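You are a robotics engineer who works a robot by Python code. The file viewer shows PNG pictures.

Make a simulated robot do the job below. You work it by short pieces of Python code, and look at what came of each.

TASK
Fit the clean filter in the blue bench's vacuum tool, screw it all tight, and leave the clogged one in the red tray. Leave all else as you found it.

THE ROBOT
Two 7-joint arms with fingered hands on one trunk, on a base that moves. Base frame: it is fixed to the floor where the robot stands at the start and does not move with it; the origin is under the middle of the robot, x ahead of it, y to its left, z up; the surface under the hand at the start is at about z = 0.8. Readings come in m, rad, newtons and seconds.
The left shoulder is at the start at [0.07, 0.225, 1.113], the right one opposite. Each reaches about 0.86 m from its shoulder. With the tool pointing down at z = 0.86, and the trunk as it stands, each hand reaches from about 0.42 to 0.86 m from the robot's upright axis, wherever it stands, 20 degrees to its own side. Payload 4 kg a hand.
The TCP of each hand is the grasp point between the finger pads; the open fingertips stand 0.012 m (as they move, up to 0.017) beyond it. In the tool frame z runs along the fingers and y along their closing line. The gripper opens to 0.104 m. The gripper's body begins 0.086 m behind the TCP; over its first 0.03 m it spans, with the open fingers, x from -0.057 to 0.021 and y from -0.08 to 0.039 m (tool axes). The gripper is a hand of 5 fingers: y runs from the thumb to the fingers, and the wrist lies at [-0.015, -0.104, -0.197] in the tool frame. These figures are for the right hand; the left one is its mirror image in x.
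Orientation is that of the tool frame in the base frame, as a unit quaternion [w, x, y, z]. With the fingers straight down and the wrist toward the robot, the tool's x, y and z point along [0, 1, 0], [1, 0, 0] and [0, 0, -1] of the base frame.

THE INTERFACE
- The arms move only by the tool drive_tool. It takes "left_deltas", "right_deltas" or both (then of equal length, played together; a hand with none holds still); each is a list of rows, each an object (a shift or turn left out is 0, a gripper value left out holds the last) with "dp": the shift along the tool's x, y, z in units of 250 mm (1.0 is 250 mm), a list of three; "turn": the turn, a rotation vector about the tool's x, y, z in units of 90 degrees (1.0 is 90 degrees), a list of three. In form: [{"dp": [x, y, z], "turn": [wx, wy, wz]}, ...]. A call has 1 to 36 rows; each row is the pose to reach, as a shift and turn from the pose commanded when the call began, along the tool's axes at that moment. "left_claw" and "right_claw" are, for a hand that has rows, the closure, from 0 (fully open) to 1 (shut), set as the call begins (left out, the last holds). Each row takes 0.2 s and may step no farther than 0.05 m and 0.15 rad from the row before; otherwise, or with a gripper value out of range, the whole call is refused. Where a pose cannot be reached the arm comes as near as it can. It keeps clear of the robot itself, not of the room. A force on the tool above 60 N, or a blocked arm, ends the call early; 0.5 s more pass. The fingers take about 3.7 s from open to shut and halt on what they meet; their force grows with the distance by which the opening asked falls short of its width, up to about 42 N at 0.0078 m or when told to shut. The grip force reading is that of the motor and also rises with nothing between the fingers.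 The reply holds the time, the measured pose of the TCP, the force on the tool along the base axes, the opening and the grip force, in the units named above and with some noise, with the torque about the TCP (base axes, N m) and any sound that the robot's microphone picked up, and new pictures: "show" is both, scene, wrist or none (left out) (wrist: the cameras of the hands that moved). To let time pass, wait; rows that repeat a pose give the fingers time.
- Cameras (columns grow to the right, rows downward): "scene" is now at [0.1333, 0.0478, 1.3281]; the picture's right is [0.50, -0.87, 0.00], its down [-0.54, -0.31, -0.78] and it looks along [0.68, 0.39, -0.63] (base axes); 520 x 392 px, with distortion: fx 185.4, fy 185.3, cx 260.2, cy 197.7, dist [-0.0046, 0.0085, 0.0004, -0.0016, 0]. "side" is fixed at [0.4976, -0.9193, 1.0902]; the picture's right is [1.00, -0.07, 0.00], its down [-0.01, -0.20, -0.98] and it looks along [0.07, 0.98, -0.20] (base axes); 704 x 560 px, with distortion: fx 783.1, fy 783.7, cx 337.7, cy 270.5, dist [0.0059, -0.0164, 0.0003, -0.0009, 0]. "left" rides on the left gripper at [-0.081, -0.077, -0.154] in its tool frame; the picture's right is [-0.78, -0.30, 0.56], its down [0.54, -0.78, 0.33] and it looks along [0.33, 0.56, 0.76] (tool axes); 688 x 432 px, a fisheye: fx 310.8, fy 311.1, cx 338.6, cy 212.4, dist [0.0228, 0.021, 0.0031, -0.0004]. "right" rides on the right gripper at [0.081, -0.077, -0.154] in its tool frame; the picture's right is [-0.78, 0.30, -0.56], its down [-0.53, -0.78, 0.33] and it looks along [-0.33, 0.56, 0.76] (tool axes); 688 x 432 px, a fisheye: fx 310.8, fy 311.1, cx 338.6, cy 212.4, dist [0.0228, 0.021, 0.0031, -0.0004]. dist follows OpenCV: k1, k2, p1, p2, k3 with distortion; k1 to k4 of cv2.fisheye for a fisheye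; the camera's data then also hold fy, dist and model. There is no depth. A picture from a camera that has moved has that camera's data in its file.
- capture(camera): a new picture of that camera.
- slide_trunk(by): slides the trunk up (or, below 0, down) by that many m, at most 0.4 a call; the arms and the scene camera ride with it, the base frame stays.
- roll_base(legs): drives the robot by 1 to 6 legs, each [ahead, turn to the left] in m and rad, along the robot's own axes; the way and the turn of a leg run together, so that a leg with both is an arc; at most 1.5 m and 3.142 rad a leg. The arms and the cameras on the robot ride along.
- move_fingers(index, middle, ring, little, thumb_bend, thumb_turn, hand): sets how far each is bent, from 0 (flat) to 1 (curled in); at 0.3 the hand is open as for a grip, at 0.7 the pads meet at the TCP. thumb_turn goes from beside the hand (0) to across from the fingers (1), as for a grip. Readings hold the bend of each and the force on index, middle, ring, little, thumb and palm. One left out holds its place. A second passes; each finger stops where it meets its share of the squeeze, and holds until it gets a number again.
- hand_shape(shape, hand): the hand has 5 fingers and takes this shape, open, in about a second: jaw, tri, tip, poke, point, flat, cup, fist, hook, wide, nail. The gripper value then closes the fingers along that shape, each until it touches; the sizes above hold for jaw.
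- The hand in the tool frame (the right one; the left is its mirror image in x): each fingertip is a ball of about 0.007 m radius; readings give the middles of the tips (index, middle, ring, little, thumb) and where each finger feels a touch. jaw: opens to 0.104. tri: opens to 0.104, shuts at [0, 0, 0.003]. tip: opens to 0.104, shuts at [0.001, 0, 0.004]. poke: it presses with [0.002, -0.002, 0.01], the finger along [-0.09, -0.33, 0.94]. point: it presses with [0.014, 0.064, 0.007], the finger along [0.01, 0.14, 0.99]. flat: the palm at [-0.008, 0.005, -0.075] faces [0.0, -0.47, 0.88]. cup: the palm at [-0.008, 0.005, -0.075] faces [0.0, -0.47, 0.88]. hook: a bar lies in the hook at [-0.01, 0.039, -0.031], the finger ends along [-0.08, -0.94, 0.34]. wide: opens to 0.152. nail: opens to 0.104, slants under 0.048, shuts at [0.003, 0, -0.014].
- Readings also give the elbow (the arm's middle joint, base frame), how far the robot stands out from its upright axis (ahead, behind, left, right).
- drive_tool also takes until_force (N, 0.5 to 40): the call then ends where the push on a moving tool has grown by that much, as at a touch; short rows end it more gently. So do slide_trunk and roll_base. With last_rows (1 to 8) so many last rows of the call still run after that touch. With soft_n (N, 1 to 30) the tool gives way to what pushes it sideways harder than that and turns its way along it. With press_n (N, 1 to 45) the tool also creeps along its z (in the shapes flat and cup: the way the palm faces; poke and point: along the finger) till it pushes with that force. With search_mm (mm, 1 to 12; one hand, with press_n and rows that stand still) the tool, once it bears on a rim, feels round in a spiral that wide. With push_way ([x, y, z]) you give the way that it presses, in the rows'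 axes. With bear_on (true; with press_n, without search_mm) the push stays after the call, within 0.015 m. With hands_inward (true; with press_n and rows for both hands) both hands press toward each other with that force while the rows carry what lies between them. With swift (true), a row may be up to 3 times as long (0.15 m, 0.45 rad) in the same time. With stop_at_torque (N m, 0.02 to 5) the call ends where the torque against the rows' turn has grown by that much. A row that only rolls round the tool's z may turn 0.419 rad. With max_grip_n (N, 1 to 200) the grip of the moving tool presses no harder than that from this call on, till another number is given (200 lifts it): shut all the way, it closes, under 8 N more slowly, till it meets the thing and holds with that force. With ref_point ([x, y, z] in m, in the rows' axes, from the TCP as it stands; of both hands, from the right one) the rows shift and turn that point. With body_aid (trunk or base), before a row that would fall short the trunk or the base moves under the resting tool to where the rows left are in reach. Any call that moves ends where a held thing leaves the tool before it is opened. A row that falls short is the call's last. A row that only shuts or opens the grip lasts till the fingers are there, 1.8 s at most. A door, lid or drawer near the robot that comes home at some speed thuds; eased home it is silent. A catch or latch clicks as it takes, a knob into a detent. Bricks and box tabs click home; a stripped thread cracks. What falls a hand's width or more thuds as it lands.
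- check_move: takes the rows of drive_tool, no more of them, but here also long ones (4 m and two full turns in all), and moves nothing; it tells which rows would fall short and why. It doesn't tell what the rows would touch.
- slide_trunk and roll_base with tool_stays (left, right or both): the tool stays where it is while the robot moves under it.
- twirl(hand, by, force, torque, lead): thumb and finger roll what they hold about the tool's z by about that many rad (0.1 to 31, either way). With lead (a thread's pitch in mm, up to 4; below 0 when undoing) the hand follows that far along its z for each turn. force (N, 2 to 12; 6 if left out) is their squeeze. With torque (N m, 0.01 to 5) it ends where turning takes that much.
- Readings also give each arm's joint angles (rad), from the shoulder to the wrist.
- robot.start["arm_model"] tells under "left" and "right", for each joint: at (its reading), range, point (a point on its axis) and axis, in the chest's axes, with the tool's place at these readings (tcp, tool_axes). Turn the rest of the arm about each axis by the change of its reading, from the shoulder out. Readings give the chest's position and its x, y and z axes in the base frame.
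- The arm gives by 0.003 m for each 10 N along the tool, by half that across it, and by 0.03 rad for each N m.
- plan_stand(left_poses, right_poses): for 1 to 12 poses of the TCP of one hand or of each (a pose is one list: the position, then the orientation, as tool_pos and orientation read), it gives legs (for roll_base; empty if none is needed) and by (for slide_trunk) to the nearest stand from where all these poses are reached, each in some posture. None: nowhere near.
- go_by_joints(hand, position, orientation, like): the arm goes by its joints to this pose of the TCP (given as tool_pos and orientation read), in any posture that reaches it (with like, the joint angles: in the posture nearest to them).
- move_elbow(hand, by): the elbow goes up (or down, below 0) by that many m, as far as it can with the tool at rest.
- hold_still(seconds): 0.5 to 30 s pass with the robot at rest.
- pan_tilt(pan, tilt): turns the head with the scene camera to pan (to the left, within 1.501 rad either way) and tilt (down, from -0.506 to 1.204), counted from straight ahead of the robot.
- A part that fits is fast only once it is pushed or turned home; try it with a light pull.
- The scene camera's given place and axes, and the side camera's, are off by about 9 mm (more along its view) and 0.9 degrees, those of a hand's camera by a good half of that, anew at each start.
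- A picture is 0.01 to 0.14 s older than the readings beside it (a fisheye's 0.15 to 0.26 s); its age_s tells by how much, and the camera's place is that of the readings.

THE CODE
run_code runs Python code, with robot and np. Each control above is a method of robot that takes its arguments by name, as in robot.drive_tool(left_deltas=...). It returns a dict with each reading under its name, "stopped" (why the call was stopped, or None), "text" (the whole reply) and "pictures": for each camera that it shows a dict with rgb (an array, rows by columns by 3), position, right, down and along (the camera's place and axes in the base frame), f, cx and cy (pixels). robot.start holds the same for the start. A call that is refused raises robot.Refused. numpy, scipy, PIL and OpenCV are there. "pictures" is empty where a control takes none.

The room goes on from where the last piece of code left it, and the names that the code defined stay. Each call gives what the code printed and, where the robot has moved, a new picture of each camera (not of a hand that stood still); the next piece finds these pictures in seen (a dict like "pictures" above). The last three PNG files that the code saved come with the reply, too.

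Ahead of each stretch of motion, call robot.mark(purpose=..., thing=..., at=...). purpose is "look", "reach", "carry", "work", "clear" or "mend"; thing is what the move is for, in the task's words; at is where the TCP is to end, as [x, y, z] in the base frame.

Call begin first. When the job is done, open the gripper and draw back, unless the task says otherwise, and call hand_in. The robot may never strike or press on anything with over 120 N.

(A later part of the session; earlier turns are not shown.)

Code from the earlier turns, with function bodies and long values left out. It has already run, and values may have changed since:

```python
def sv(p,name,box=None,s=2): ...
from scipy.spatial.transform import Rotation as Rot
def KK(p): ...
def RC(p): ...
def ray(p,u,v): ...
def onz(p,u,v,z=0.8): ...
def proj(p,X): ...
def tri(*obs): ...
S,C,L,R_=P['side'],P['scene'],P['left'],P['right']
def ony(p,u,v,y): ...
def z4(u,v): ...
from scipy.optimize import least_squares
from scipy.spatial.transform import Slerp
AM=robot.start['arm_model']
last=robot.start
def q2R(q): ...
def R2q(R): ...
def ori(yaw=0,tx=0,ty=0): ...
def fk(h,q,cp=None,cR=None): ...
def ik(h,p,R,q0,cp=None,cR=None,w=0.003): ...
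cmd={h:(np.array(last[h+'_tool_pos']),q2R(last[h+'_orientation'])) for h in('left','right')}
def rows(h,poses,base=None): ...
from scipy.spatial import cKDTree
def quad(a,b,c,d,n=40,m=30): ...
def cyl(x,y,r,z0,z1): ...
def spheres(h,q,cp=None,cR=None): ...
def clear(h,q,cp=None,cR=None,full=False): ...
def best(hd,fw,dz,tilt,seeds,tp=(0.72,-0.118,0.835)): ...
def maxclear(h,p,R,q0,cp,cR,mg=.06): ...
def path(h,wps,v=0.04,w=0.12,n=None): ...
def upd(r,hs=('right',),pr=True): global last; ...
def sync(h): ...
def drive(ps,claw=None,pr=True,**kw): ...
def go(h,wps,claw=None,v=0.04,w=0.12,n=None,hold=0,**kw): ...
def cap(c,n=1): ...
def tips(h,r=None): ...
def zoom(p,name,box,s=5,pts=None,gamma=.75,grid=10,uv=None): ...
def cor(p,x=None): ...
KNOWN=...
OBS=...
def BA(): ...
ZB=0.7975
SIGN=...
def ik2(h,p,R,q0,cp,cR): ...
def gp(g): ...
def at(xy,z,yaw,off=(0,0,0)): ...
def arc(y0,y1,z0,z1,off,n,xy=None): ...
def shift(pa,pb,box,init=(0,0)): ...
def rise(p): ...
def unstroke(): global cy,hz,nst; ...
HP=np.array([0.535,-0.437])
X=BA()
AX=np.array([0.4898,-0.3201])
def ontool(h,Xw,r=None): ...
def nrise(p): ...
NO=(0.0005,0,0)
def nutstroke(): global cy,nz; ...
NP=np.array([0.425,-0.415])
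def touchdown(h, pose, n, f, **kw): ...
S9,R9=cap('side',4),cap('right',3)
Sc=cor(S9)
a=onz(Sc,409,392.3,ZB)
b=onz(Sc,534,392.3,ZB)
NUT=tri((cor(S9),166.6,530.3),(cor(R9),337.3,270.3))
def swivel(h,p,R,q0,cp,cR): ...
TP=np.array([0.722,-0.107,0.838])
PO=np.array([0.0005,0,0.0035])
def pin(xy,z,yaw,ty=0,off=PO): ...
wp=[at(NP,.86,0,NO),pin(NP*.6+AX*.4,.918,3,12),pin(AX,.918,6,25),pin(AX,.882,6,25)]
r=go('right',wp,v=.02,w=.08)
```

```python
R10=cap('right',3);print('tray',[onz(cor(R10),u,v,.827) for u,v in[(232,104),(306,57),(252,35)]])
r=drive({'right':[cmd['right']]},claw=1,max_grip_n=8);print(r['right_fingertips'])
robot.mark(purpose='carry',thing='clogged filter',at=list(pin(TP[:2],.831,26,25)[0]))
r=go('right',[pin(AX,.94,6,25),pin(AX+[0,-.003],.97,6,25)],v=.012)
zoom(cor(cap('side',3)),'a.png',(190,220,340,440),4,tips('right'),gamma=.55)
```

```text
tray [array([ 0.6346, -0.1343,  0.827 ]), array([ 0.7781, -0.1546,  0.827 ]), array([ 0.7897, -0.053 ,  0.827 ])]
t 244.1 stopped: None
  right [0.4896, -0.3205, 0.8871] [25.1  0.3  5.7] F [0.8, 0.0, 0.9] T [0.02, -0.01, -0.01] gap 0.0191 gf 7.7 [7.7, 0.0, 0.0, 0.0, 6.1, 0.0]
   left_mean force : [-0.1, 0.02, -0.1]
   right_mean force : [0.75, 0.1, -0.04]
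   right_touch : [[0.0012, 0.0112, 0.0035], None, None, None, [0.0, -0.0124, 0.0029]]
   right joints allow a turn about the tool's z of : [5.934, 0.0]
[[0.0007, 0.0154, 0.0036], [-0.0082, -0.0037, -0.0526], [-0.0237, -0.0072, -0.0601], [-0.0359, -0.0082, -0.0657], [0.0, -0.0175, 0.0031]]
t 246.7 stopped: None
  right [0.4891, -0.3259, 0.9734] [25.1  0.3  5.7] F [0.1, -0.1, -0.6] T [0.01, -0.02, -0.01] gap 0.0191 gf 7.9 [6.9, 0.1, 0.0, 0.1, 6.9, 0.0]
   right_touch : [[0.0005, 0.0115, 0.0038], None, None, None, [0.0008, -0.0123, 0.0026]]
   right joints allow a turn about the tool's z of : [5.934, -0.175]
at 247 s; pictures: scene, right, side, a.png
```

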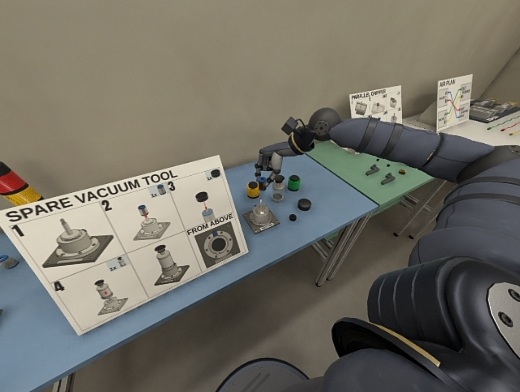

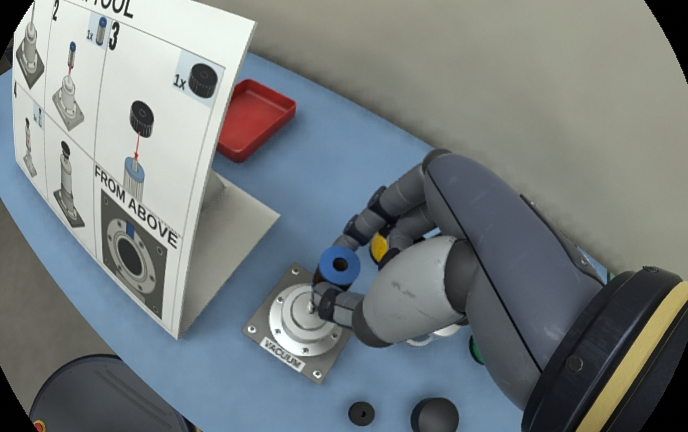

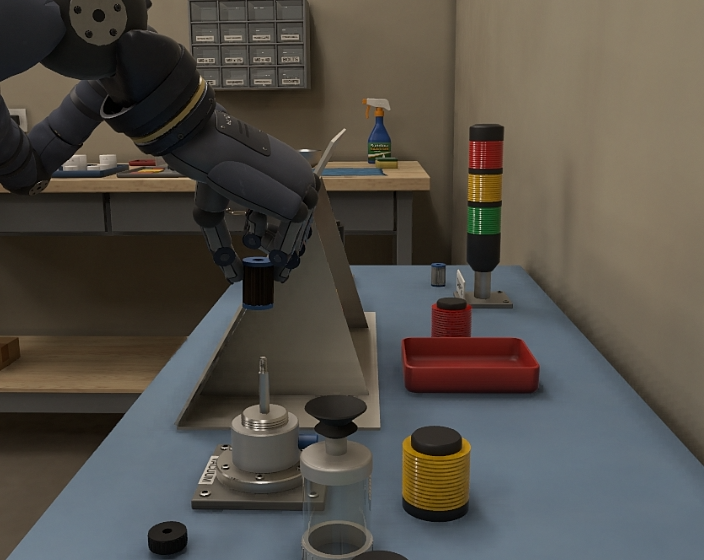

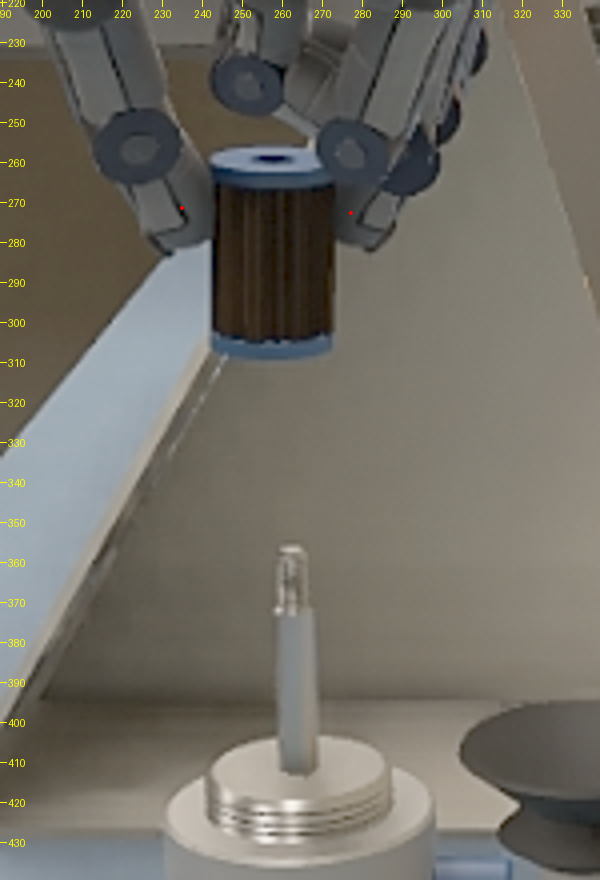

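```python
S11=cap('side',5);R11=cap('right',3)
print('lamp base top',tri((cor(C),240,191.5),(cor(L),376,101)),'sample top',tri((cor(C),306.5,139),(cor(S),486.5,125)),'sign corner',tri((cor(R11),256,21),(cor(S9),333,141)))
r=upd(robot.roll_base(legs=[[0.16,0]]),('right','left'));print(r['robot x, y, heading'],r['chest position'],r['right_joint angles'],r['right_elbow'])
sync('right');sync('left')
L1=cap('left',3);zoom(cor(L1),'a.png',(230,0,560,260),3,[X['clean']])
```

```text
lamp base top (array([0.5927, 0.3911, 0.9081]), [0.0007, 0.0007]) sample top (array([0.8137, 0.2319, 1.0649]), [0.0023, 0.0023]) sign corner (array([ 0.5549, -0.2252,  1.0658]), [0.0014, 0.0014])
t 248.8 stopped: None
  right [0.6513, -0.3263, 0.9748] [25.2 -0.1  5.7] F [0.0, -0.1, -0.3] T [0.02, -0.02, 0.02] gap 0.0191 gf 8.0 [7.0, 0.0, 0.0, 0.0, 6.9, 0.0]
  left [0.5531, 0.4549, 1.0008] [-0.1  0.1 -0. ] F [0.3, 0.4, -0.3] T [0.0, -0.03, 0.02] gap 0.1037 gf 0.0 [0.0, 0.0, 0.0, 0.0, 0.0, 0.0]
   right_touch : [[0.0001, 0.0109, 0.0041], None, None, None, [0.0006, -0.012, 0.0037]]
[0.1599, -0.0021, -0.001] [0.1618, -0.0001, 1.1145] [1.874, 1.508, -1.791, 1.972, -1.386, 0.888, -2.674] [0.2717, -0.556, 1.1241]
at 249 s; pictures: scene, right, left, side, a.png
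```

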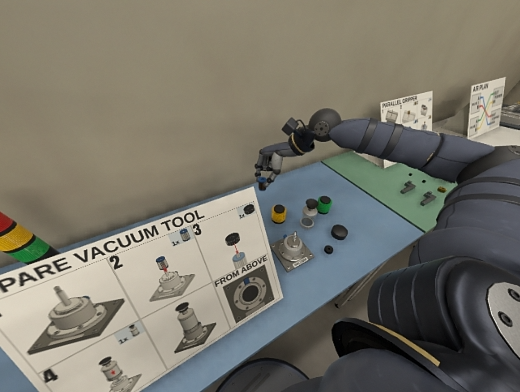

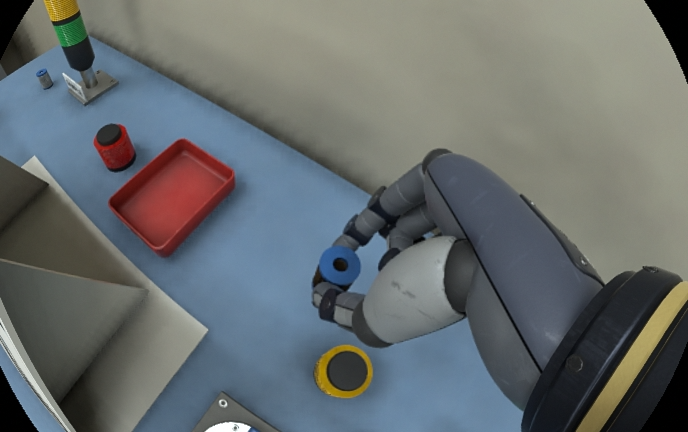

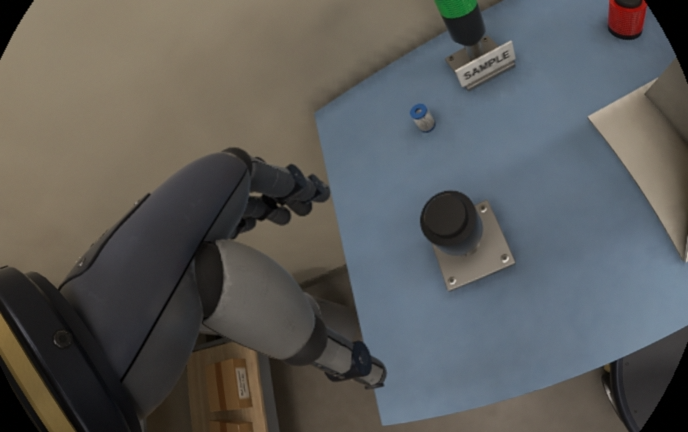

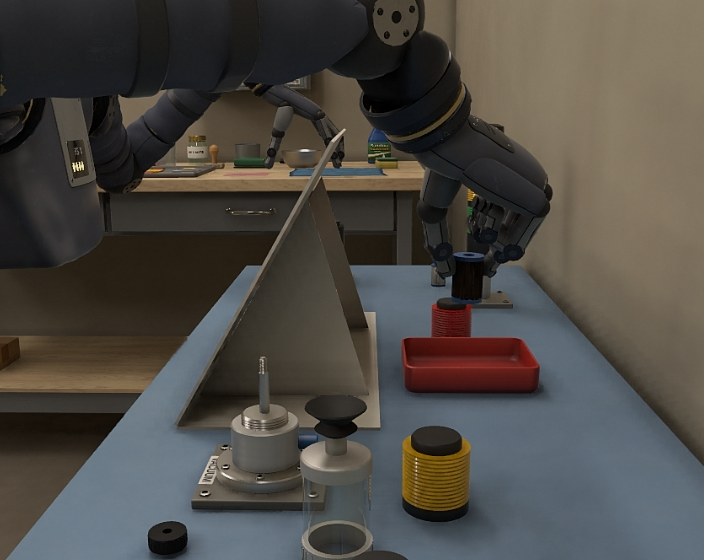

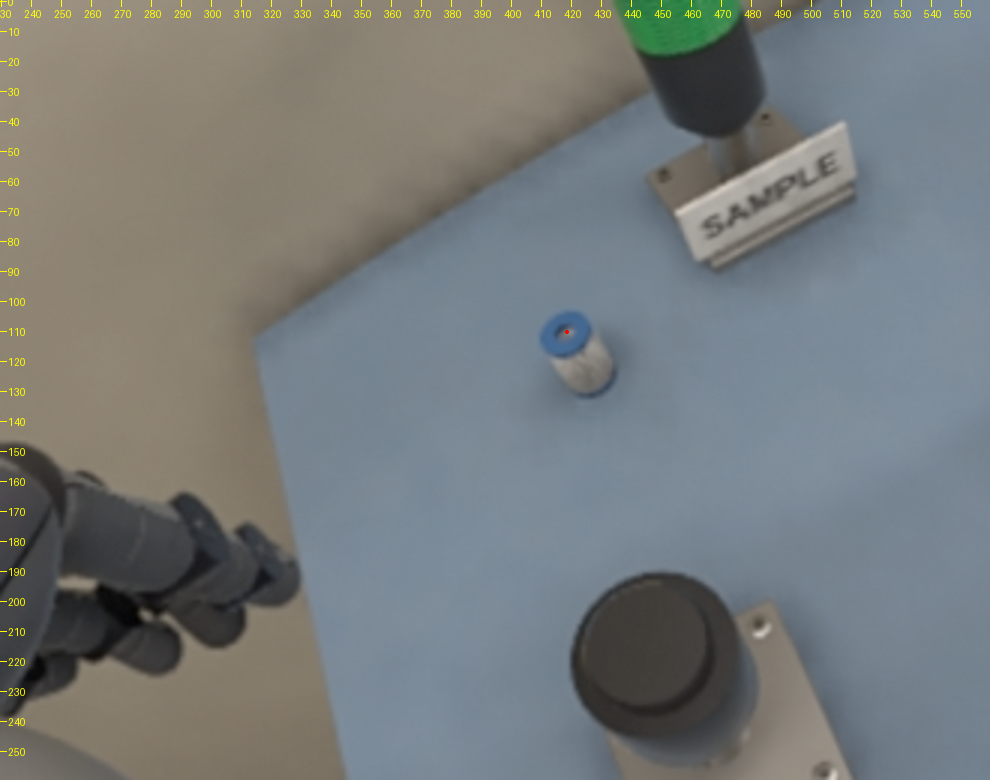

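```python
R12=cap('right',3);print('tray',[onz(cor(R12),u,v,.827) for u,v in[(157,254),(238,171),(182,136),(107,201)]])
OTH=np.r_[cyl(*AX,0.004,.8,.90),cyl(*AX,0.027,.8,.855),cyl(.617,-.376,.025,.8,.855),cyl(.814,.232,.028,.8,1.07),cyl(.593,.391,.027,.8,.91),cyl(.552,-.535,.027,.8,.855),cyl(.722,.037,.027,.8,.855)]
TREE=cKDTree(np.r_[SIGN,OTH,cyl(*HP,.024,.8,.906)])
def sim(h,poses,q=None,cp=None,cR=None,pr=True):
    q=np.array(last[h+'_joint angles']) if q is None else q;o=[];es=[]
    for p,R in poses:
        q,e=ik2(h,p,R,q,cp,cR);d=clear(h,q,cp,cR,True)[:-1];o.append(d.min());es.append(e)
    if pr:print(h,'clear',np.round(o,3),'err',round(max(es),4),q.round(2),fk(h,q,cp,cR)[2][3].round(2))
    return min(o),max(es),q
TP=np.array([0.72,-0.108])
wp=[pin([.69,-.27],.93,16,25),pin([.718,-.165],.885,24,25),pin(TP,.872,25,25),pin(TP,.842,25,25)]
ps=path('right',wp,v=.025);c,e,q=sim('right',ps);t=robot.check_move(right_deltas=rows('right',ps))['text'];print(t)
if c>.035 and t.startswith('every'):
    r=drive({'right':ps});print(r['right_joint angles'],r['right_elbow'],clear('right',np.array(r['right_joint angles']),full=True))
```

```text
tray [array([ 0.6289, -0.1428,  0.827 ]), array([ 0.7738, -0.159 ,  0.827 ]), array([ 0.7857, -0.0503,  0.827 ]), array([ 0.6479, -0.0345,  0.827 ])]
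right clear [0.1   0.092 0.082 0.074 0.066 0.06  0.056 0.056 0.058 0.058 0.058 0.056
 0.052 0.051 0.053 0.055] err 0.0 [ 1.44  0.86 -1.69  1.73 -1.61  0.61 -2.6 ] [ 0.46 -0.46  1.08]
every row is in reach
right fingertips at the last pose, as now bent (base frame): [[0.733, -0.102, 0.84], [0.731, -0.14, 0.894], [0.738, -0.157, 0.892], [0.742, -0.169, 0.891], [0.703, -0.116, 0.841]]
t 252.4 stopped: None
  right [0.7211, -0.1107, 0.8438] [25.  -0.1 24.8] F [0.3, 0.5, 0.5] T [-0.02, 0.01, 0.04] gap 0.0192 gf 8.0 [7.2, 0.0, 0.1, 0.0, 7.2, 0.0]
   right_touch : [[0.0002, 0.0108, 0.0042], None, None, None, [0.001, -0.0133, 0.003]]
   right joints allow a turn about the tool's z of : [3.316, 0.0]
[1.583, 0.838, -1.913, 1.726, -1.536, 0.478, -2.59] [0.4667, -0.4563, 1.1167] [0.1818 0.1676 0.1613 0.1437 0.1273 0.0994 0.0759 0.0596 0.054  0.0609
 0.0782 0.1165 0.094  0.0734 0.0635 0.0877 0.0468]
at 252 s; pictures: scene, right, side
```

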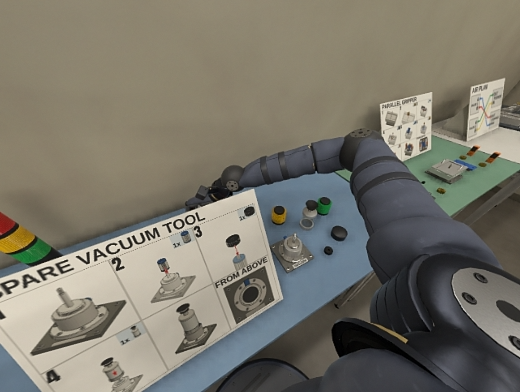

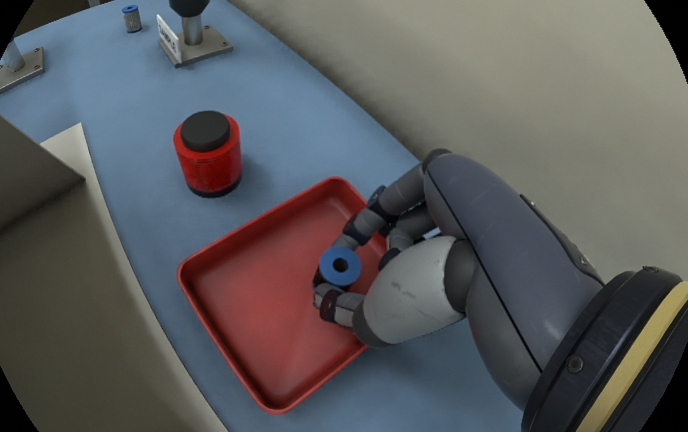

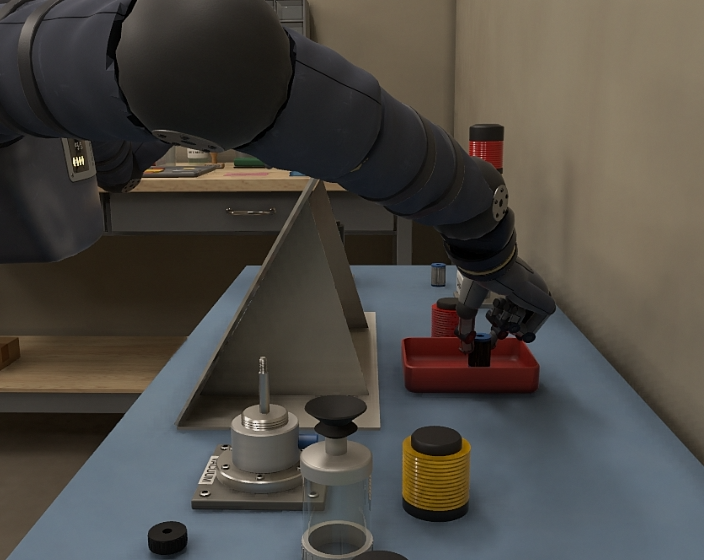

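```python
r=touchdown('right',pin(TP,.824,25,25),9,1.5)
if r['stopped']:
    robot.mark(purpose='clear',thing='clogged filter',at=[0.66,-0.34,0.98])
    r=drive({'right':[cmd['right']]},claw=gp(.040))
R13=cap('right',3);zoom(cor(R13),'a.png',(100,0,250,80),6,[X['clean']])
CF=X['clean'][:2]
def line(a,b,n): 
    sl=Slerp([0,1],Rot.concatenate([a[1],b[1]]));return [(a[0]+(b[0]-a[0])*s,sl(s)) for s in np.linspace(0,1,n+1)[1:]]
c,e,qL=sim('left',line(cmd['left'],pin(CF,.9,0),6)+line(pin(CF,.9,0),pin(CF,.83,0),3)+line(pin(CF,.83,0),pin([.62,.3],1.15,-5),6))
def swivelL(p,R,q0,cp,cR):
    h='left';Rm=R.as_matrix();out=[];q=q0
    for ez in np.arange(-.16,.13,.05):
        def f(q):
            a,b,J=fk(h,q,cp,cR);return np.r_[a-p,0.2*Rot.from_matrix(b@Rm.T).as_rotvec(),.05*(J[3][2]-cp[2]-ez),1e-4*(q-q0)]
        q=least_squares(f,q,max_nfev=80).x;d=clear(h,q,cp,cR,True)[:-1];rg=np.array(AM[h]['range']);m=np.minimum(q-rg[:,0],rg[:,1]-q)
        out.append(f"{ez:.2f}:{d.min():.3f}[{d.argmin()}]"+(f" J{m.argmin()+1}!" if m.min()<.05 else ''))
    return out
for bx,by,hd,dz in((.16,0,-35,0),(.16,0,-35,.15),(.16,0,-28,.15),(.11,.012,-25,0),(.11,.012,-25,.15),(.11,.015,-35,.15),(.07,.025,-32,0),(.07,.025,-32,.15)):
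    cR=Rot.from_euler('z',hd,degrees=True).as_matrix();cp=np.array([bx,by,1.1135+dz])
    p0,R0,_=fk('left',qL,cp,cR)
    for yaw in(-20,-40):
        q=sim('left',line((p0,Rot.from_matrix(R0)),pin(AX,1.1,yaw),8)+line(pin(AX,1.1,yaw),pin(AX,.883,yaw),4),qL,cp,cR,pr=False)[2]
        print(bx,hd,dz,yaw,q.round(1),round(fk('left',q,cp,cR)[2][3][2]-cp[2],2),swivelL(*pin(AX,.883,yaw),q,cp,cR))
```

```text
t 254.3 stopped: stopped in row 7 (right hand): the force on the tool changed by as much as was asked; the commanded pose now lies on the row's line, as far along as the tool got
  right [0.7198, -0.1091, 0.833] [25.  -0.1 24.8] F [0.8, -0.8, 0.6] T [0.01, -0.01, 0.01] gap 0.0171 gf 7.9 [7.2, 0.1, 0.1, 0.1, 7.0, 0.0]
   right_touch : [[0.0002, 0.0118, 0.004], None, None, None, [0.0028, -0.0121, 0.003]]
   right joints allow a turn about the tool's z of : [0.0, 0.0]
   stopped in row 7 (right hand) : the force on the tool changed by as much as was asked; the commanded pose now lies on the row's line, as far along as the tool got
t 256.0 stopped: None
  right [0.7198, -0.1091, 0.8327] [25.  -0.1 24.8] F [-0.4, 0.2, -0.5] T [0.01, 0.02, 0.02] gap 0.0382 gf 0.1 [0.0, 0.1, 0.0, 0.0, 0.0, 0.1]
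   left_mean force : [-0.07, -0.13, 0.01]
   right_mean force : [0.06, -0.01, 0.36]
   right joints allow a turn about the tool's z of : [0.0, 0.0]
left clear [0.124 0.107 0.097 0.092 0.085 0.065 0.065 0.065 0.065 0.072 0.055 0.076
 0.12  0.148 0.177] err 0.0 [-0.1   2.11  0.58  2.01  1.88 -1.17  0.64] [0.27 0.5  1.3 ]
0.16 -35 0 -20 [-1.1  2.5  1.1  2.3  1.  -1.   2.1] 0.11 ['-0.16:-0.042[4] J1!', '-0.11:-0.042[4] J1!', '-0.06:-0.041[4] J1!', '-0.01:-0.015[4] J2!', '0.04:0.021[5] J2!', '0.09:0.033[13] J2!']
0.16 -35 0 -40 [-1.1  2.5  1.1  2.3  0.9 -0.8  1.8] 0.11 ['-0.16:-0.043[5] J1!', '-0.11:-0.042[5] J1!', '-0.06:-0.038[4] J1!', '-0.01:-0.016[5] J1!', '0.04:0.014[5] J2!', '0.09:0.029[12] J2!']
0.16 -35 0.15 -20 [-1.1  2.5  0.8  2.3  0.7 -0.7  2.3] 0.11 ['-0.16:-0.019[3] J1!', '-0.11:0.017[4] J1!', '-0.06:0.033[13] J2!', '-0.01:0.033[13] J2!', '0.04:0.033[13] J2!', '0.09:0.033[13] J2!']
0.16 -35 0.15 -40 [-1.1  2.5  0.7  2.2  0.6 -0.6  2.1] 0.11 ['-0.16:-0.020[3] J1!', '-0.11:0.012[5] J1!', '-0.06:0.029[12] J1!', '-0.01:0.029[12] J2!', '0.04:0.029[12] J2!', '0.09:0.029[12] J2!']
0.16 -28 0.15 -20 [-1.1  2.5  0.8  2.3  0.7 -0.6  2.2] 0.11 ['-0.16:-0.012[2] J1!', '-0.11:0.024[4] J1!', '-0.06:0.033[13] J2!', '-0.01:0.033[13] J2!', '0.04:0.033[13] J2!', '0.09:0.033[13] J2!']
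0.16 -28 0.15 -40 [-1.1  2.5  0.8  2.3  0.5 -0.5  2. ] 0.11 ['-0.16:-0.018[3] J1!', '-0.11:0.017[4] J1!', '-0.06:0.029[12] J2!', '-0.01:0.029[12] J2!', '0.04:0.029[12] J2!', '0.09:0.029[12] J2!']
0.11 -25 0 -20 [-1.1  2.5  1.1  2.2  1.  -0.8  1.9] 0.11 ['-0.16:-0.030[2] J1!', '-0.11:-0.034[2] J1!', '-0.06:-0.025[2] J2!', '-0.01:-0.002[2] J2!', '0.04:0.033[13] J2!', '0.09:0.033[13] J2!']
0.11 -25 0 -40 [-1.1  2.5  1.1  2.2  0.9 -0.6  1.7] 0.11 ['-0.16:-0.046[2] J1!', '-0.11:-0.048[2] J1!', '-0.06:-0.037[2] J1!', '-0.01:-0.011[2] J2!', '0.04:0.029[12] J2!', '0.09:0.029[12] J2!']
0.11 -25 0.15 -20 [-1.1  2.5  0.8  2.2  0.7 -0.6  2.1] 0.11 ['-0.16:0.030[2] J1!', '-0.11:0.033[13] J1!', '-0.06:0.033[13] J2!', '-0.01:0.033[13] J2!', '0.04:0.033[13] J2!', '0.09:0.033[13] J2!']
0.11 -25 0.15 -40 [-1.1  2.5  0.8  2.2  0.5 -0.5  2. ] 0.11 ['-0.16:0.017[2] J1!', '-0.11:0.029[12] J1!', '-0.06:0.029[12] J2!', '-0.01:0.029[12] J2!', '0.04:0.029[12] J2!', '0.09:0.029[12] J2!']
0.11 -35 0.15 -20 [-1.1  2.5  0.7  2.2  0.7 -0.7  2.2] 0.11 ['-0.16:-0.000[2] J1!', '-0.11:0.029[3] J1!', '-0.06:0.033[13] J1!', '-0.01:0.033[13] J2!', '0.04:0.033[13] J2!', '0.09:0.033[13] J2!']
0.11 -35 0.15 -40 [-1.1  2.5  0.7  2.2  0.6 -0.6  2. ] 0.11 ['-0.16:-0.009[2] J1!', '-0.11:0.022[4] J1!', '-0.06:0.029[12] J1!', '-0.01:0.029[12] J2!', '0.04:0.029[12] J2!', '0.09:0.029[12] J2!']
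0.07 -32 0 -20 [-1.1  2.5  1.1  2.1  1.  -0.8  1.9] 0.11 ['-0.16:-0.021[2] J1!', '-0.11:-0.024[2] J1!', '-0.06:-0.014[2] J1!', '-0.01:0.006[2] J2!', '0.04:0.033[13] J2!', '0.09:0.033[13] J2!']
0.07 -32 0 -40 [-1.1  2.5  1.   2.1  0.9 -0.7  1.7] 0.11 ['-0.16:-0.035[2] J1!', '-0.11:-0.036[2] J1!', '-0.06:-0.025[2] J1!', '-0.01:-0.003[2] J1!', '0.04:0.029[12] J2!', '0.09:0.029[12] J2!']
0.07 -32 0.15 -20 [-1.1  2.5  0.8  2.1  0.7 -0.6  2.1] 0.11 ['-0.16:0.033[13] J1!', '-0.11:0.033[13] J1!', '-0.06:0.033[13] J1!', '-0.01:0.033[13] J2!', '0.04:0.033[13] J2!', '0.09:0.033[13] J2!']
0.07 -32 0.15 -40 [-1.1  2.5  0.7  2.1  0.6 -0.5  2. ] 0.11 ['-0.16:0.027[3] J1!', '-0.11:0.029[12] J1!', '-0.06:0.029[12] J1!', '-0.01:0.029[12] J2!', '0.04:0.029[12] J2!', '0.09:0.029[12] J2!']
at 256 s; pictures: scene, right, side, a.png
```

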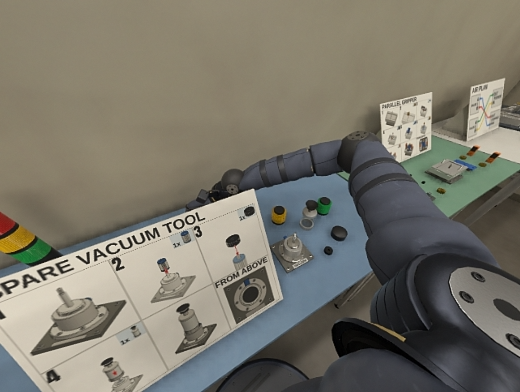

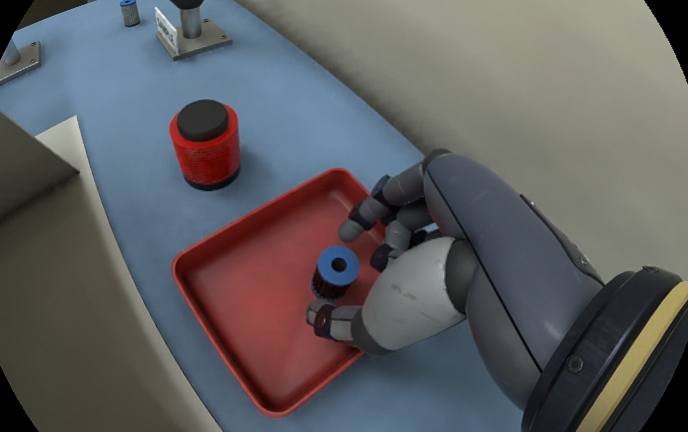

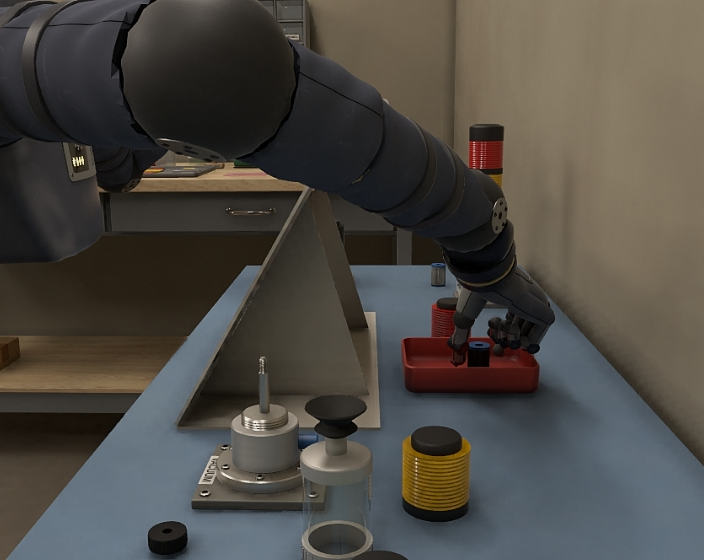

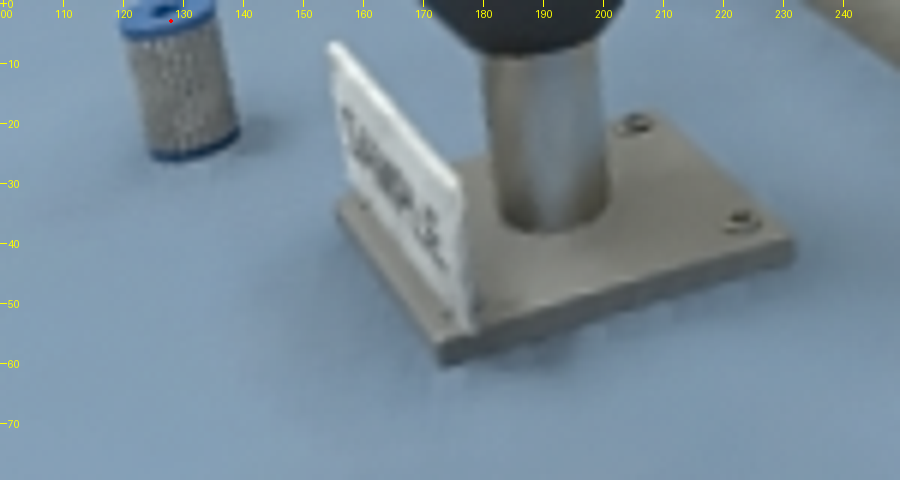

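```python
wr=[pin(TP,.872,25,25),pin([.715,-.17],.895,23,25),pin([.685,-.29],.945,12,20),pin([.63,-.385],.99,0,0)]
wl=[pin([.66,.42],.975,0),pin(CF+[-.02,.01],.915,0),pin(CF,.872,0)]
pr_=path('right',wr,n=20);pl=path('left',wl,n=20)
c1=sim('right',pr_)[0];c2=sim('left',pl)[0]
t=robot.check_move(right_deltas=rows('right',pr_),left_deltas=rows('left',pl))['text'];print(t)
if min(c1,c2)>.035 and t.startswith('every'):
    robot.mark(purpose='reach',thing='clean filter',at=list(pin(CF,.827,0)[0]))
    r=drive({'right':pr_,'left':pl})
    upd(robot.hand_shape(shape='tip',hand='left'),('left',));print(last['left_joint angles'],last['left_elbow'],last['right_joint angles'])
    L2=cap('left',4);S12=cap('side',4);zoom(cor(L2),'a.png',(290,160,450,400),4,np.r_[tips('left'),[X['clean']]]);zoom(cor(S12),'b.png',(385,215,495,295),9,np.r_[tips('left'),[X['clean']]],gamma=.55)
```

```text
right clear [0.054 0.051 0.051 0.054 0.055 0.056 0.056 0.055 0.054 0.055 0.059 0.065
 0.072 0.077 0.081 0.084 0.085 0.085 0.085 0.084] err 0.0 [ 1.85  1.53 -1.62  2.12 -1.81  1.23 -2.52] [ 0.26 -0.55  1.13]
left clear [0.146 0.143 0.138 0.135 0.131 0.128 0.125 0.123 0.121 0.12  0.111 0.103
 0.097 0.092 0.089 0.087 0.078 0.071 0.067 0.065] err 0.0 [-0.94  2.29  0.46  1.66  1.36 -0.46  0.95] [0.43 0.47 1.24]
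every row is in reach
left fingertips at the last pose, as now bent (base frame): [[0.832, 0.347, 0.872], [0.833, 0.364, 0.871], [0.834, 0.381, 0.875], [0.831, 0.396, 0.894], [0.715, 0.353, 0.873]]
right fingertips at the last pose, as now bent (base frame): [[0.658, -0.386, 0.987], [0.626, -0.394, 1.04], [0.623, -0.41, 1.048], [0.622, -0.421, 1.054], [0.602, -0.386, 0.989]]
t 260.5 stopped: None
  right [0.6275, -0.3867, 0.9938] [ 0.2  0.2 -0.2] F [0.4, 0.0, 0.3] T [0.0, -0.01, 0.0] gap 0.0383 gf 0.0 [0.0, 0.0, 0.0, 0.0, 0.0, 0.0]
  left [0.7725, 0.3542, 0.8744] [-0.1  0.1 -0. ] F [0.2, 0.3, -0.4] T [-0.01, 0.0, 0.03] gap 0.1037 gf 0.1 [0.0, 0.0, 0.0, 0.0, 0.0, 0.0]
   left joints allow a turn about the tool's z of : [0.0, -1.222]
   right joints allow a turn about the tool's z of : [5.76, -0.349]
t 261.4 stopped: None
  left [0.7726, 0.3542, 0.8741] [-0.1  0.1 -0. ] F [-0.1, 0.6, 0.8] T [0.0, 0.02, -0.01] gap 0.0977 gf 0.0 [0.0, 0.1, 0.0, 0.0, 0.0, 0.0]
[-0.944, 2.279, 0.482, 1.662, 1.363, -0.476, 0.935] [0.4229, 0.4704, 1.235] [1.93, 1.538, -1.696, 2.115, -1.796, 1.227, -2.524]
at 261 s; pictures: scene, right, left, side, a.png, b.png
```

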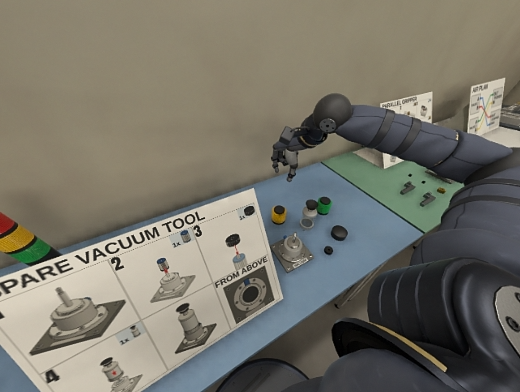

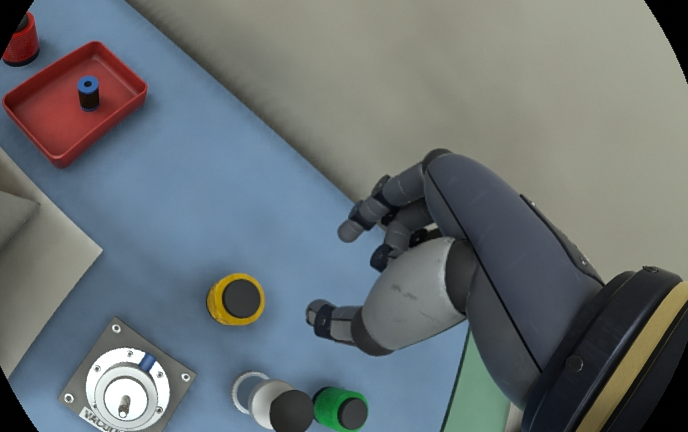

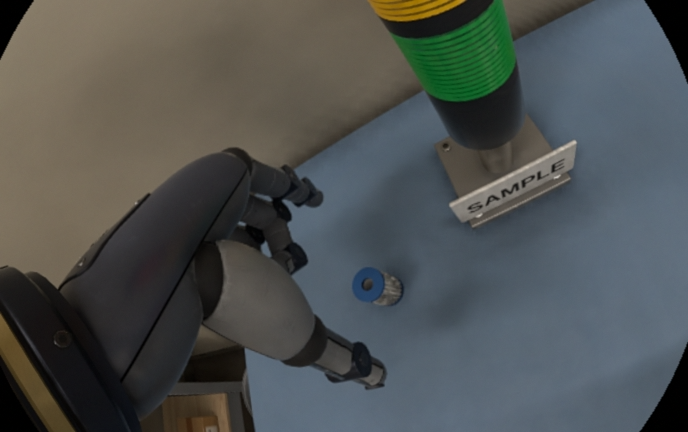

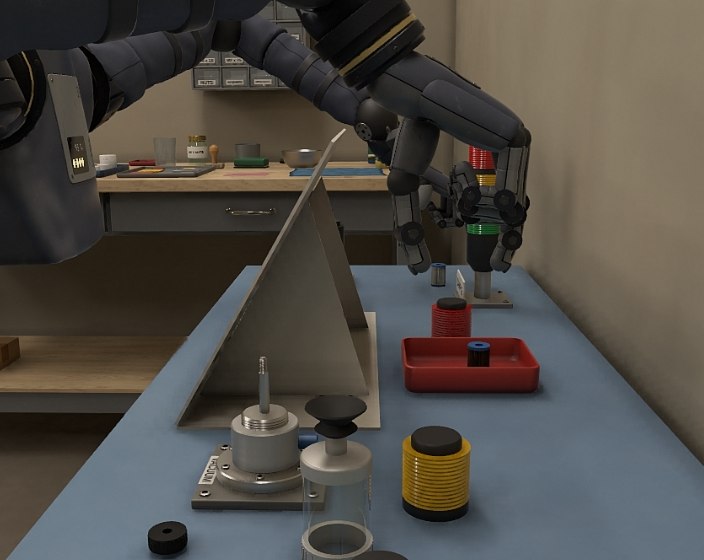

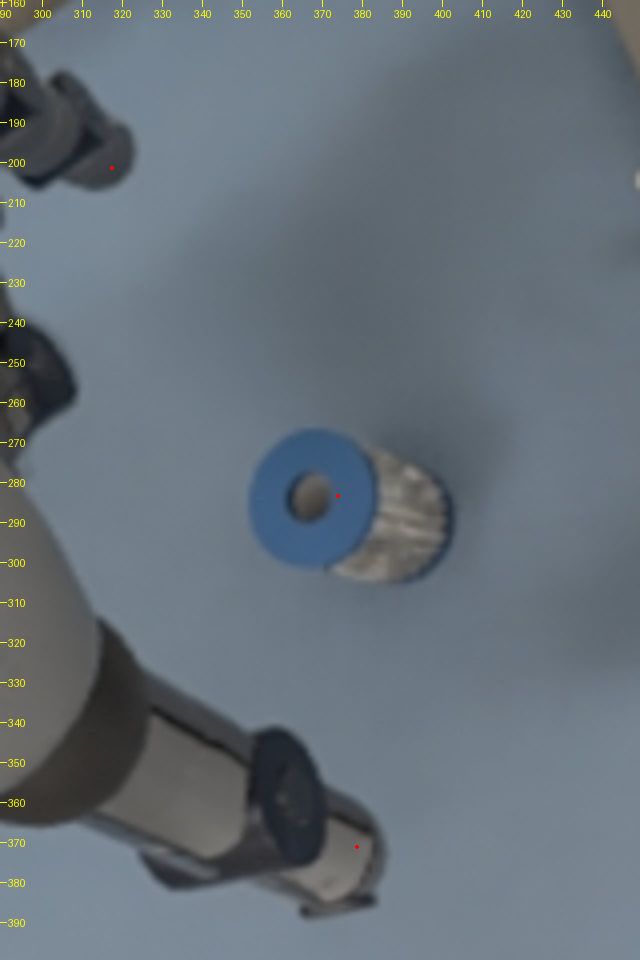

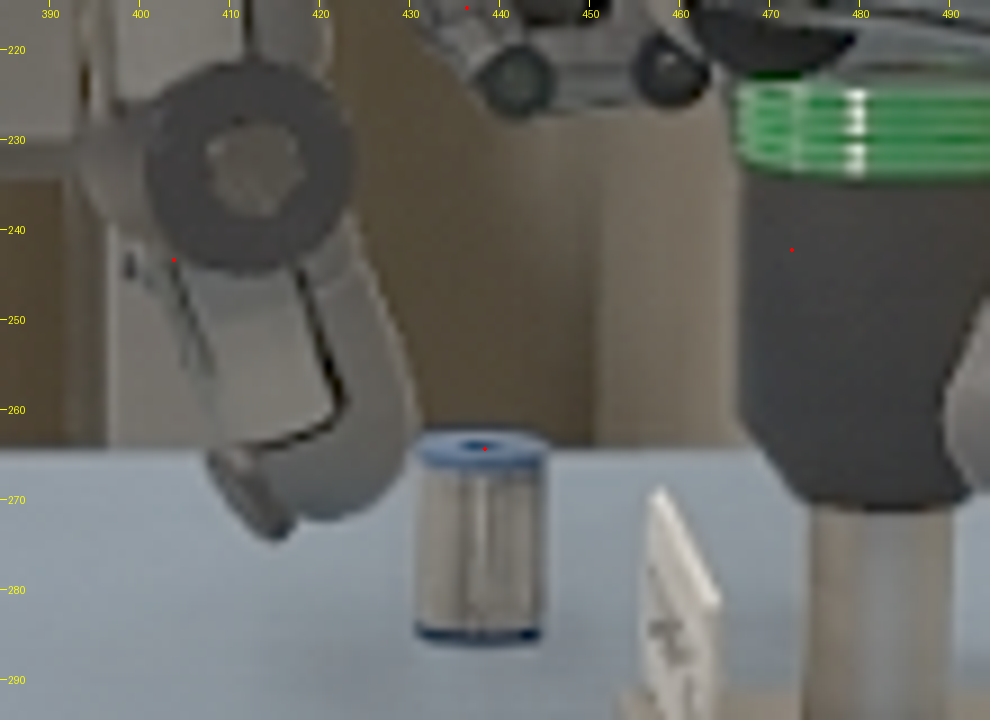

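```python
KNOWN+=[(L2,tips('left')[0],(313.7,197.5),1),(L2,tips('left')[4],(372.8,371.5),2)]
OBS['clean']=[(S12,437.8,264.1),(C,270.2,185.8),(L,373.7,56),(L1,418,110.6),(L2,367.2,283.7),(R13,126.5,1.3)]
OBS['scr']=[(L2,445.5,146),(L1,450.5,57.7),(S9,499,291.3),(R13,205.7,20)]
OBS['sb2'].append((L1,588,117))
import io,contextlib
with contextlib.redirect_stdout(io.StringIO()) as f_: X=BA()
print('\n'.join(l for l in f_.getvalue().split('\n') if l.startswith(('left','right','side','clean','scr','nut','stud','[[','sb'))))
CF=X['clean'][:2]
c,e,qL=sim('left',line(cmd['left'],pin(CF,.827,0),3)+line(pin(CF,.827,0),pin(CF,.90,0),3)+line(pin(CF,.9,0),pin([.66,.33],1.13,0),8))
qR=np.array(last['right_joint angles'])
for bx,by,hd,dz in((.16,0,-45,0),(.16,0,-52,0),(.16,0,-60,0),(.16,0,-68,0),(.16,0,-60,.1)):
    cR=Rot.from_euler('z',hd,degrees=True).as_matrix();cp=np.array([bx,by,1.1135+dz])
    p0,R0,_=fk('left',qL,cp,cR);p1,R1_,_=fk('right',qR,cp,cR);print('--',hd,dz,p0,p1)
    for yaw in(-15,-30,-45):
        c,e,q=sim('left',line((p0,Rot.from_matrix(R0)),pin(AX,1.1,yaw),8)+line(pin(AX,1.1,yaw),pin(AX,.883,yaw),6),qL,cp,cR,pr=False)
        print(' L',yaw,round(c,3),round(e,4),q.round(2),fk('left',q,cp,cR)[2][3].round(2),clear('left',q,cp,cR,True).round(2))
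    c,e,q0=sim('right',line((p1,Rot.from_matrix(R1_)),pin(NP,.9,-20),8)+line(pin(NP,.9,-20),pin(NP,.807,-20),3),qR,cp,cR,pr=False);print(' R nut',round(e,4),q0.round(2))
    c,e,q0=sim('right',line(pin(NP,.807,-20),pin(AX,.9,-38),6),q0,cp,cR,pr=False);print(' R -38',round(e,4),q0.round(2))
    c,e,q0=sim('right',line(pin(AX,.9,-38),pin(AX,.9,19),10),q0,cp,cR,pr=False);print(' R 19',round(e,4),q0.round(2))
```

```text
side [ 0.0049 -0.0023  0.0058 -0.0035  0.0066  0.0093]
left [ 0.0025  0.002   0.0106 -0.0016 -0.0037 -0.0123]
right [-0.0024  0.0022  0.0047  0.0001  0.0079 -0.0129]
sb [ 0.5897 -0.2324  0.8006] [0.0008 0.001  0.001 ] [[-0.1, 0.1], [0.1, -0.2]]
sb2 [0.6433 0.1833 0.8034] [0.0013 0.002  0.0016] [[-0.2, -0.1], [0.3, 1.1], [-0.3, -0.9]]
clean [0.7716 0.3552 0.8372] [0.0011 0.0011 0.0014] [[0.1, -0.2], [-0.3, -0.2], [0.0, -0.1], [-0.7, -0.4], [0.2, 0.3], [0.3, 0.4]]
nut [ 0.49   -0.3204  0.9052] [0.0005 0.0006 0.0007] [[-0.2, -0.0], [0.4, 0.1], [0.3, 0.2]]
stud [ 0.4902 -0.3204  0.9011] [0.0006 0.0006 0.001 ] [[0.0, -0.1], [-0.0, 0.2]]
scr [0.8498 0.2604 0.8099] [0.0012 0.0012 0.0014] [[0.0, -0.3], [-0.3, 0.0], [0.1, 0.1], [-0.7, 0.4]]
[[-0.7, 0.2], [-0.2, -0.3], [-0.6, -0.9], [-1.4, -3.4], [0.3, 0.3], [-0.3, 0.4], [1.4, 0.8], [-0.3, -0.4], [0.3, 0.9], [-0.6, -2.2]]
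left clear [0.065 0.066 0.067 0.067 0.067 0.067 0.081 0.084 0.088 0.097 0.112 0.133
 0.156 0.182] err 0.0 [-0.22  2.12  0.57  1.91  1.8  -1.13  0.65] [0.29 0.5  1.29]
-- -45 0 [ 0.7446 -0.1163  1.1281] [ 0.2169 -0.6031  0.9867]
 L -15 -0.034 0.0977 [-1.13  2.55  1.1   2.25  1.14 -1.2   2.22] [0.67 0.05 1.23] [ 0.08  0.07  0.13  0.11  0.09  0.07  0.05  0.04  0.03  0.03  0.03 -0.01
 -0.03  0.01  0.07  0.06  0.06]
 L -30 -0.036 0.0817 [-1.13  2.55  1.07  2.26  1.04 -1.11  2.04] [0.67 0.05 1.23] [ 0.08  0.07  0.13  0.11  0.09  0.07  0.05  0.04  0.03  0.02  0.03 -0.01
 -0.04  0.01  0.08  0.07  0.06]
 L -45 -0.029 0.0655 [-1.13  2.55  1.05  2.26  0.97 -1.01  1.86] [0.67 0.05 1.22] [ 0.07  0.07  0.13  0.11  0.09  0.07  0.05  0.03  0.02  0.02  0.02 -0.01
 -0.03  0.01  0.08  0.07  0.05]
 R nut 0.0 [ 1.5   0.81 -1.85  2.13 -2.41  0.98 -1.96]
 R -38 0.0 [ 1.63  0.38 -1.67  2.1  -2.21  1.51 -1.5 ]
 R 19 0.0 [ 1.65  0.6  -1.7   1.99 -1.77  0.85 -2.77]
-- -52 0 [ 0.726  -0.1866  1.1281] [ 0.143  -0.6056  0.9867]
 L -15 -0.017 0.068 [-1.13  2.55  1.08  2.25  1.19 -1.34  2.31] [ 0.67 -0.02  1.23] [ 0.07  0.07  0.13  0.11  0.09  0.07  0.05  0.04  0.03  0.04  0.05  0.01
 -0.02  0.01  0.1   0.09  0.06]
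 L -30 -0.01 0.0521 [-1.13  2.55  1.06  2.27  1.08 -1.26  2.13] [ 0.67 -0.02  1.22] [ 0.07  0.07  0.13  0.11  0.09  0.07  0.05  0.03  0.03  0.03  0.05  0.01
 -0.01  0.02  0.11  0.09  0.05]
 L -45 -0.003 0.0353 [-1.13  2.55  1.03  2.28  0.99 -1.17  1.95] [ 0.68 -0.02  1.22] [ 0.07  0.07  0.13  0.11  0.08  0.06  0.04  0.03  0.02  0.03  0.04  0.01
 -0.    0.03  0.11  0.09  0.04]
 R nut 0.0 [ 1.5   0.64 -1.84  2.03 -2.36  0.95 -2.03]
 R -38 0.0 [ 1.62  0.24 -1.66  2.   -2.21  1.46 -1.56]
 R 19 0.0 [ 1.64  0.43 -1.69  1.88 -1.71  0.84 -2.86]
-- -60 0 [ 0.6946 -0.2636  1.1281] [ 0.0589 -0.5973  0.9867]
 L -15 0.015 0.0355 [-1.13  2.55  1.05  2.27  1.24 -1.49  2.43] [ 0.67 -0.09  1.22] [0.06 0.07 0.13 0.11 0.08 0.06 0.05 0.04 0.04 0.05 0.07 0.04 0.02 0.03
 0.14 0.12 0.04]
 L -30 0.019 0.0204 [-1.13  2.55  1.03  2.3   1.12 -1.43  2.26] [ 0.67 -0.09  1.22] [0.06 0.07 0.13 0.1  0.08 0.06 0.04 0.04 0.04 0.05 0.07 0.04 0.02 0.04
 0.14 0.12 0.03]
 L -45 0.024 0.004 [-1.13  2.55  1.    2.33  1.01 -1.36  2.09] [ 0.67 -0.09  1.22] [0.06 0.07 0.13 0.1  0.08 0.05 0.04 0.03 0.04 0.05 0.07 0.03 0.02 0.03
 0.14 0.12 0.02]
 R nut 0.0 [ 1.5   0.46 -1.82  1.9  -2.29  0.91 -2.11]
 R -38 0.0 [ 1.62  0.09 -1.65  1.88 -2.2   1.4  -1.65]
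 R 19 0.0001 [ 1.64  0.24 -1.68  1.75 -1.62  0.82 -2.98]
-- -68 0 [ 0.6527 -0.3354  1.1281] [-0.0233 -0.5774  0.9867]
 L -15 0.034 0.0048 [-1.13  2.55  1.    2.3   1.28 -1.63  2.59] [ 0.65 -0.16  1.22] [0.06 0.07 0.13 0.1  0.07 0.05 0.04 0.05 0.06 0.08 0.1  0.07 0.04 0.03
 0.15 0.15 0.02]
 L -30 0.033 0.0 [-1.04  2.54  0.89  2.38  1.16 -1.48  2.43] [ 0.65 -0.15  1.25] [0.07 0.08 0.15 0.11 0.09 0.07 0.05 0.05 0.06 0.07 0.09 0.06 0.04 0.03
 0.15 0.14 0.02]
 L -45 0.027 0.0 [-1.    2.45  0.83  2.44  1.   -1.35  2.21] [ 0.66 -0.12  1.24] [0.06 0.08 0.15 0.12 0.09 0.07 0.05 0.04 0.04 0.05 0.07 0.04 0.03 0.03
 0.14 0.13 0.02]
 R nut 0.0 [ 1.49  0.28 -1.81  1.78 -2.22  0.87 -2.21]
 R -38 0.0 [ 1.62 -0.07 -1.65  1.77 -2.18  1.34 -1.73]
 R 19 0.0115 [ 1.71  0.06 -1.76  1.66 -1.57  0.74 -2.98]
-- -60 0.1 [ 0.6946 -0.2636  1.2281] [ 0.0589 -0.5973  1.0867]
 L -15 -0.006 0.0718 [-1.13  2.55  0.74  2.26  1.02 -1.16  2.54] [ 0.67 -0.09  1.32] [ 0.15  0.16  0.22  0.18  0.16  0.13  0.1   0.08  0.06  0.05  0.05  0.01
 -0.01  0.02  0.11  0.1   0.06]
 L -30 -0.003 0.059 [-1.13  2.55  0.7   2.29  0.87 -1.1   2.39] [ 0.67 -0.09  1.32] [ 0.15  0.16  0.22  0.18  0.15  0.13  0.1   0.08  0.06  0.05  0.05  0.01
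 -0.    0.02  0.11  0.1   0.06]
 L -45 0.001 0.0451 [-1.13  2.55  0.66  2.3   0.71 -1.02  2.26] [ 0.67 -0.09  1.32] [0.14 0.16 0.22 0.18 0.15 0.12 0.09 0.07 0.05 0.04 0.04 0.01 0.   0.03
 0.11 0.09 0.05]
 R nut 0.0 [ 1.29  0.41 -1.88  1.75 -2.52  0.8  -2.07]
 R -38 0.0 [ 1.38  0.08 -1.75  1.82 -2.45  1.35 -1.63]
 R 19 0.0001 [ 1.59  0.18 -1.95  1.69 -1.73  0.56 -2.92]
at 261 s; pictures: none, as the robot has not moved
```

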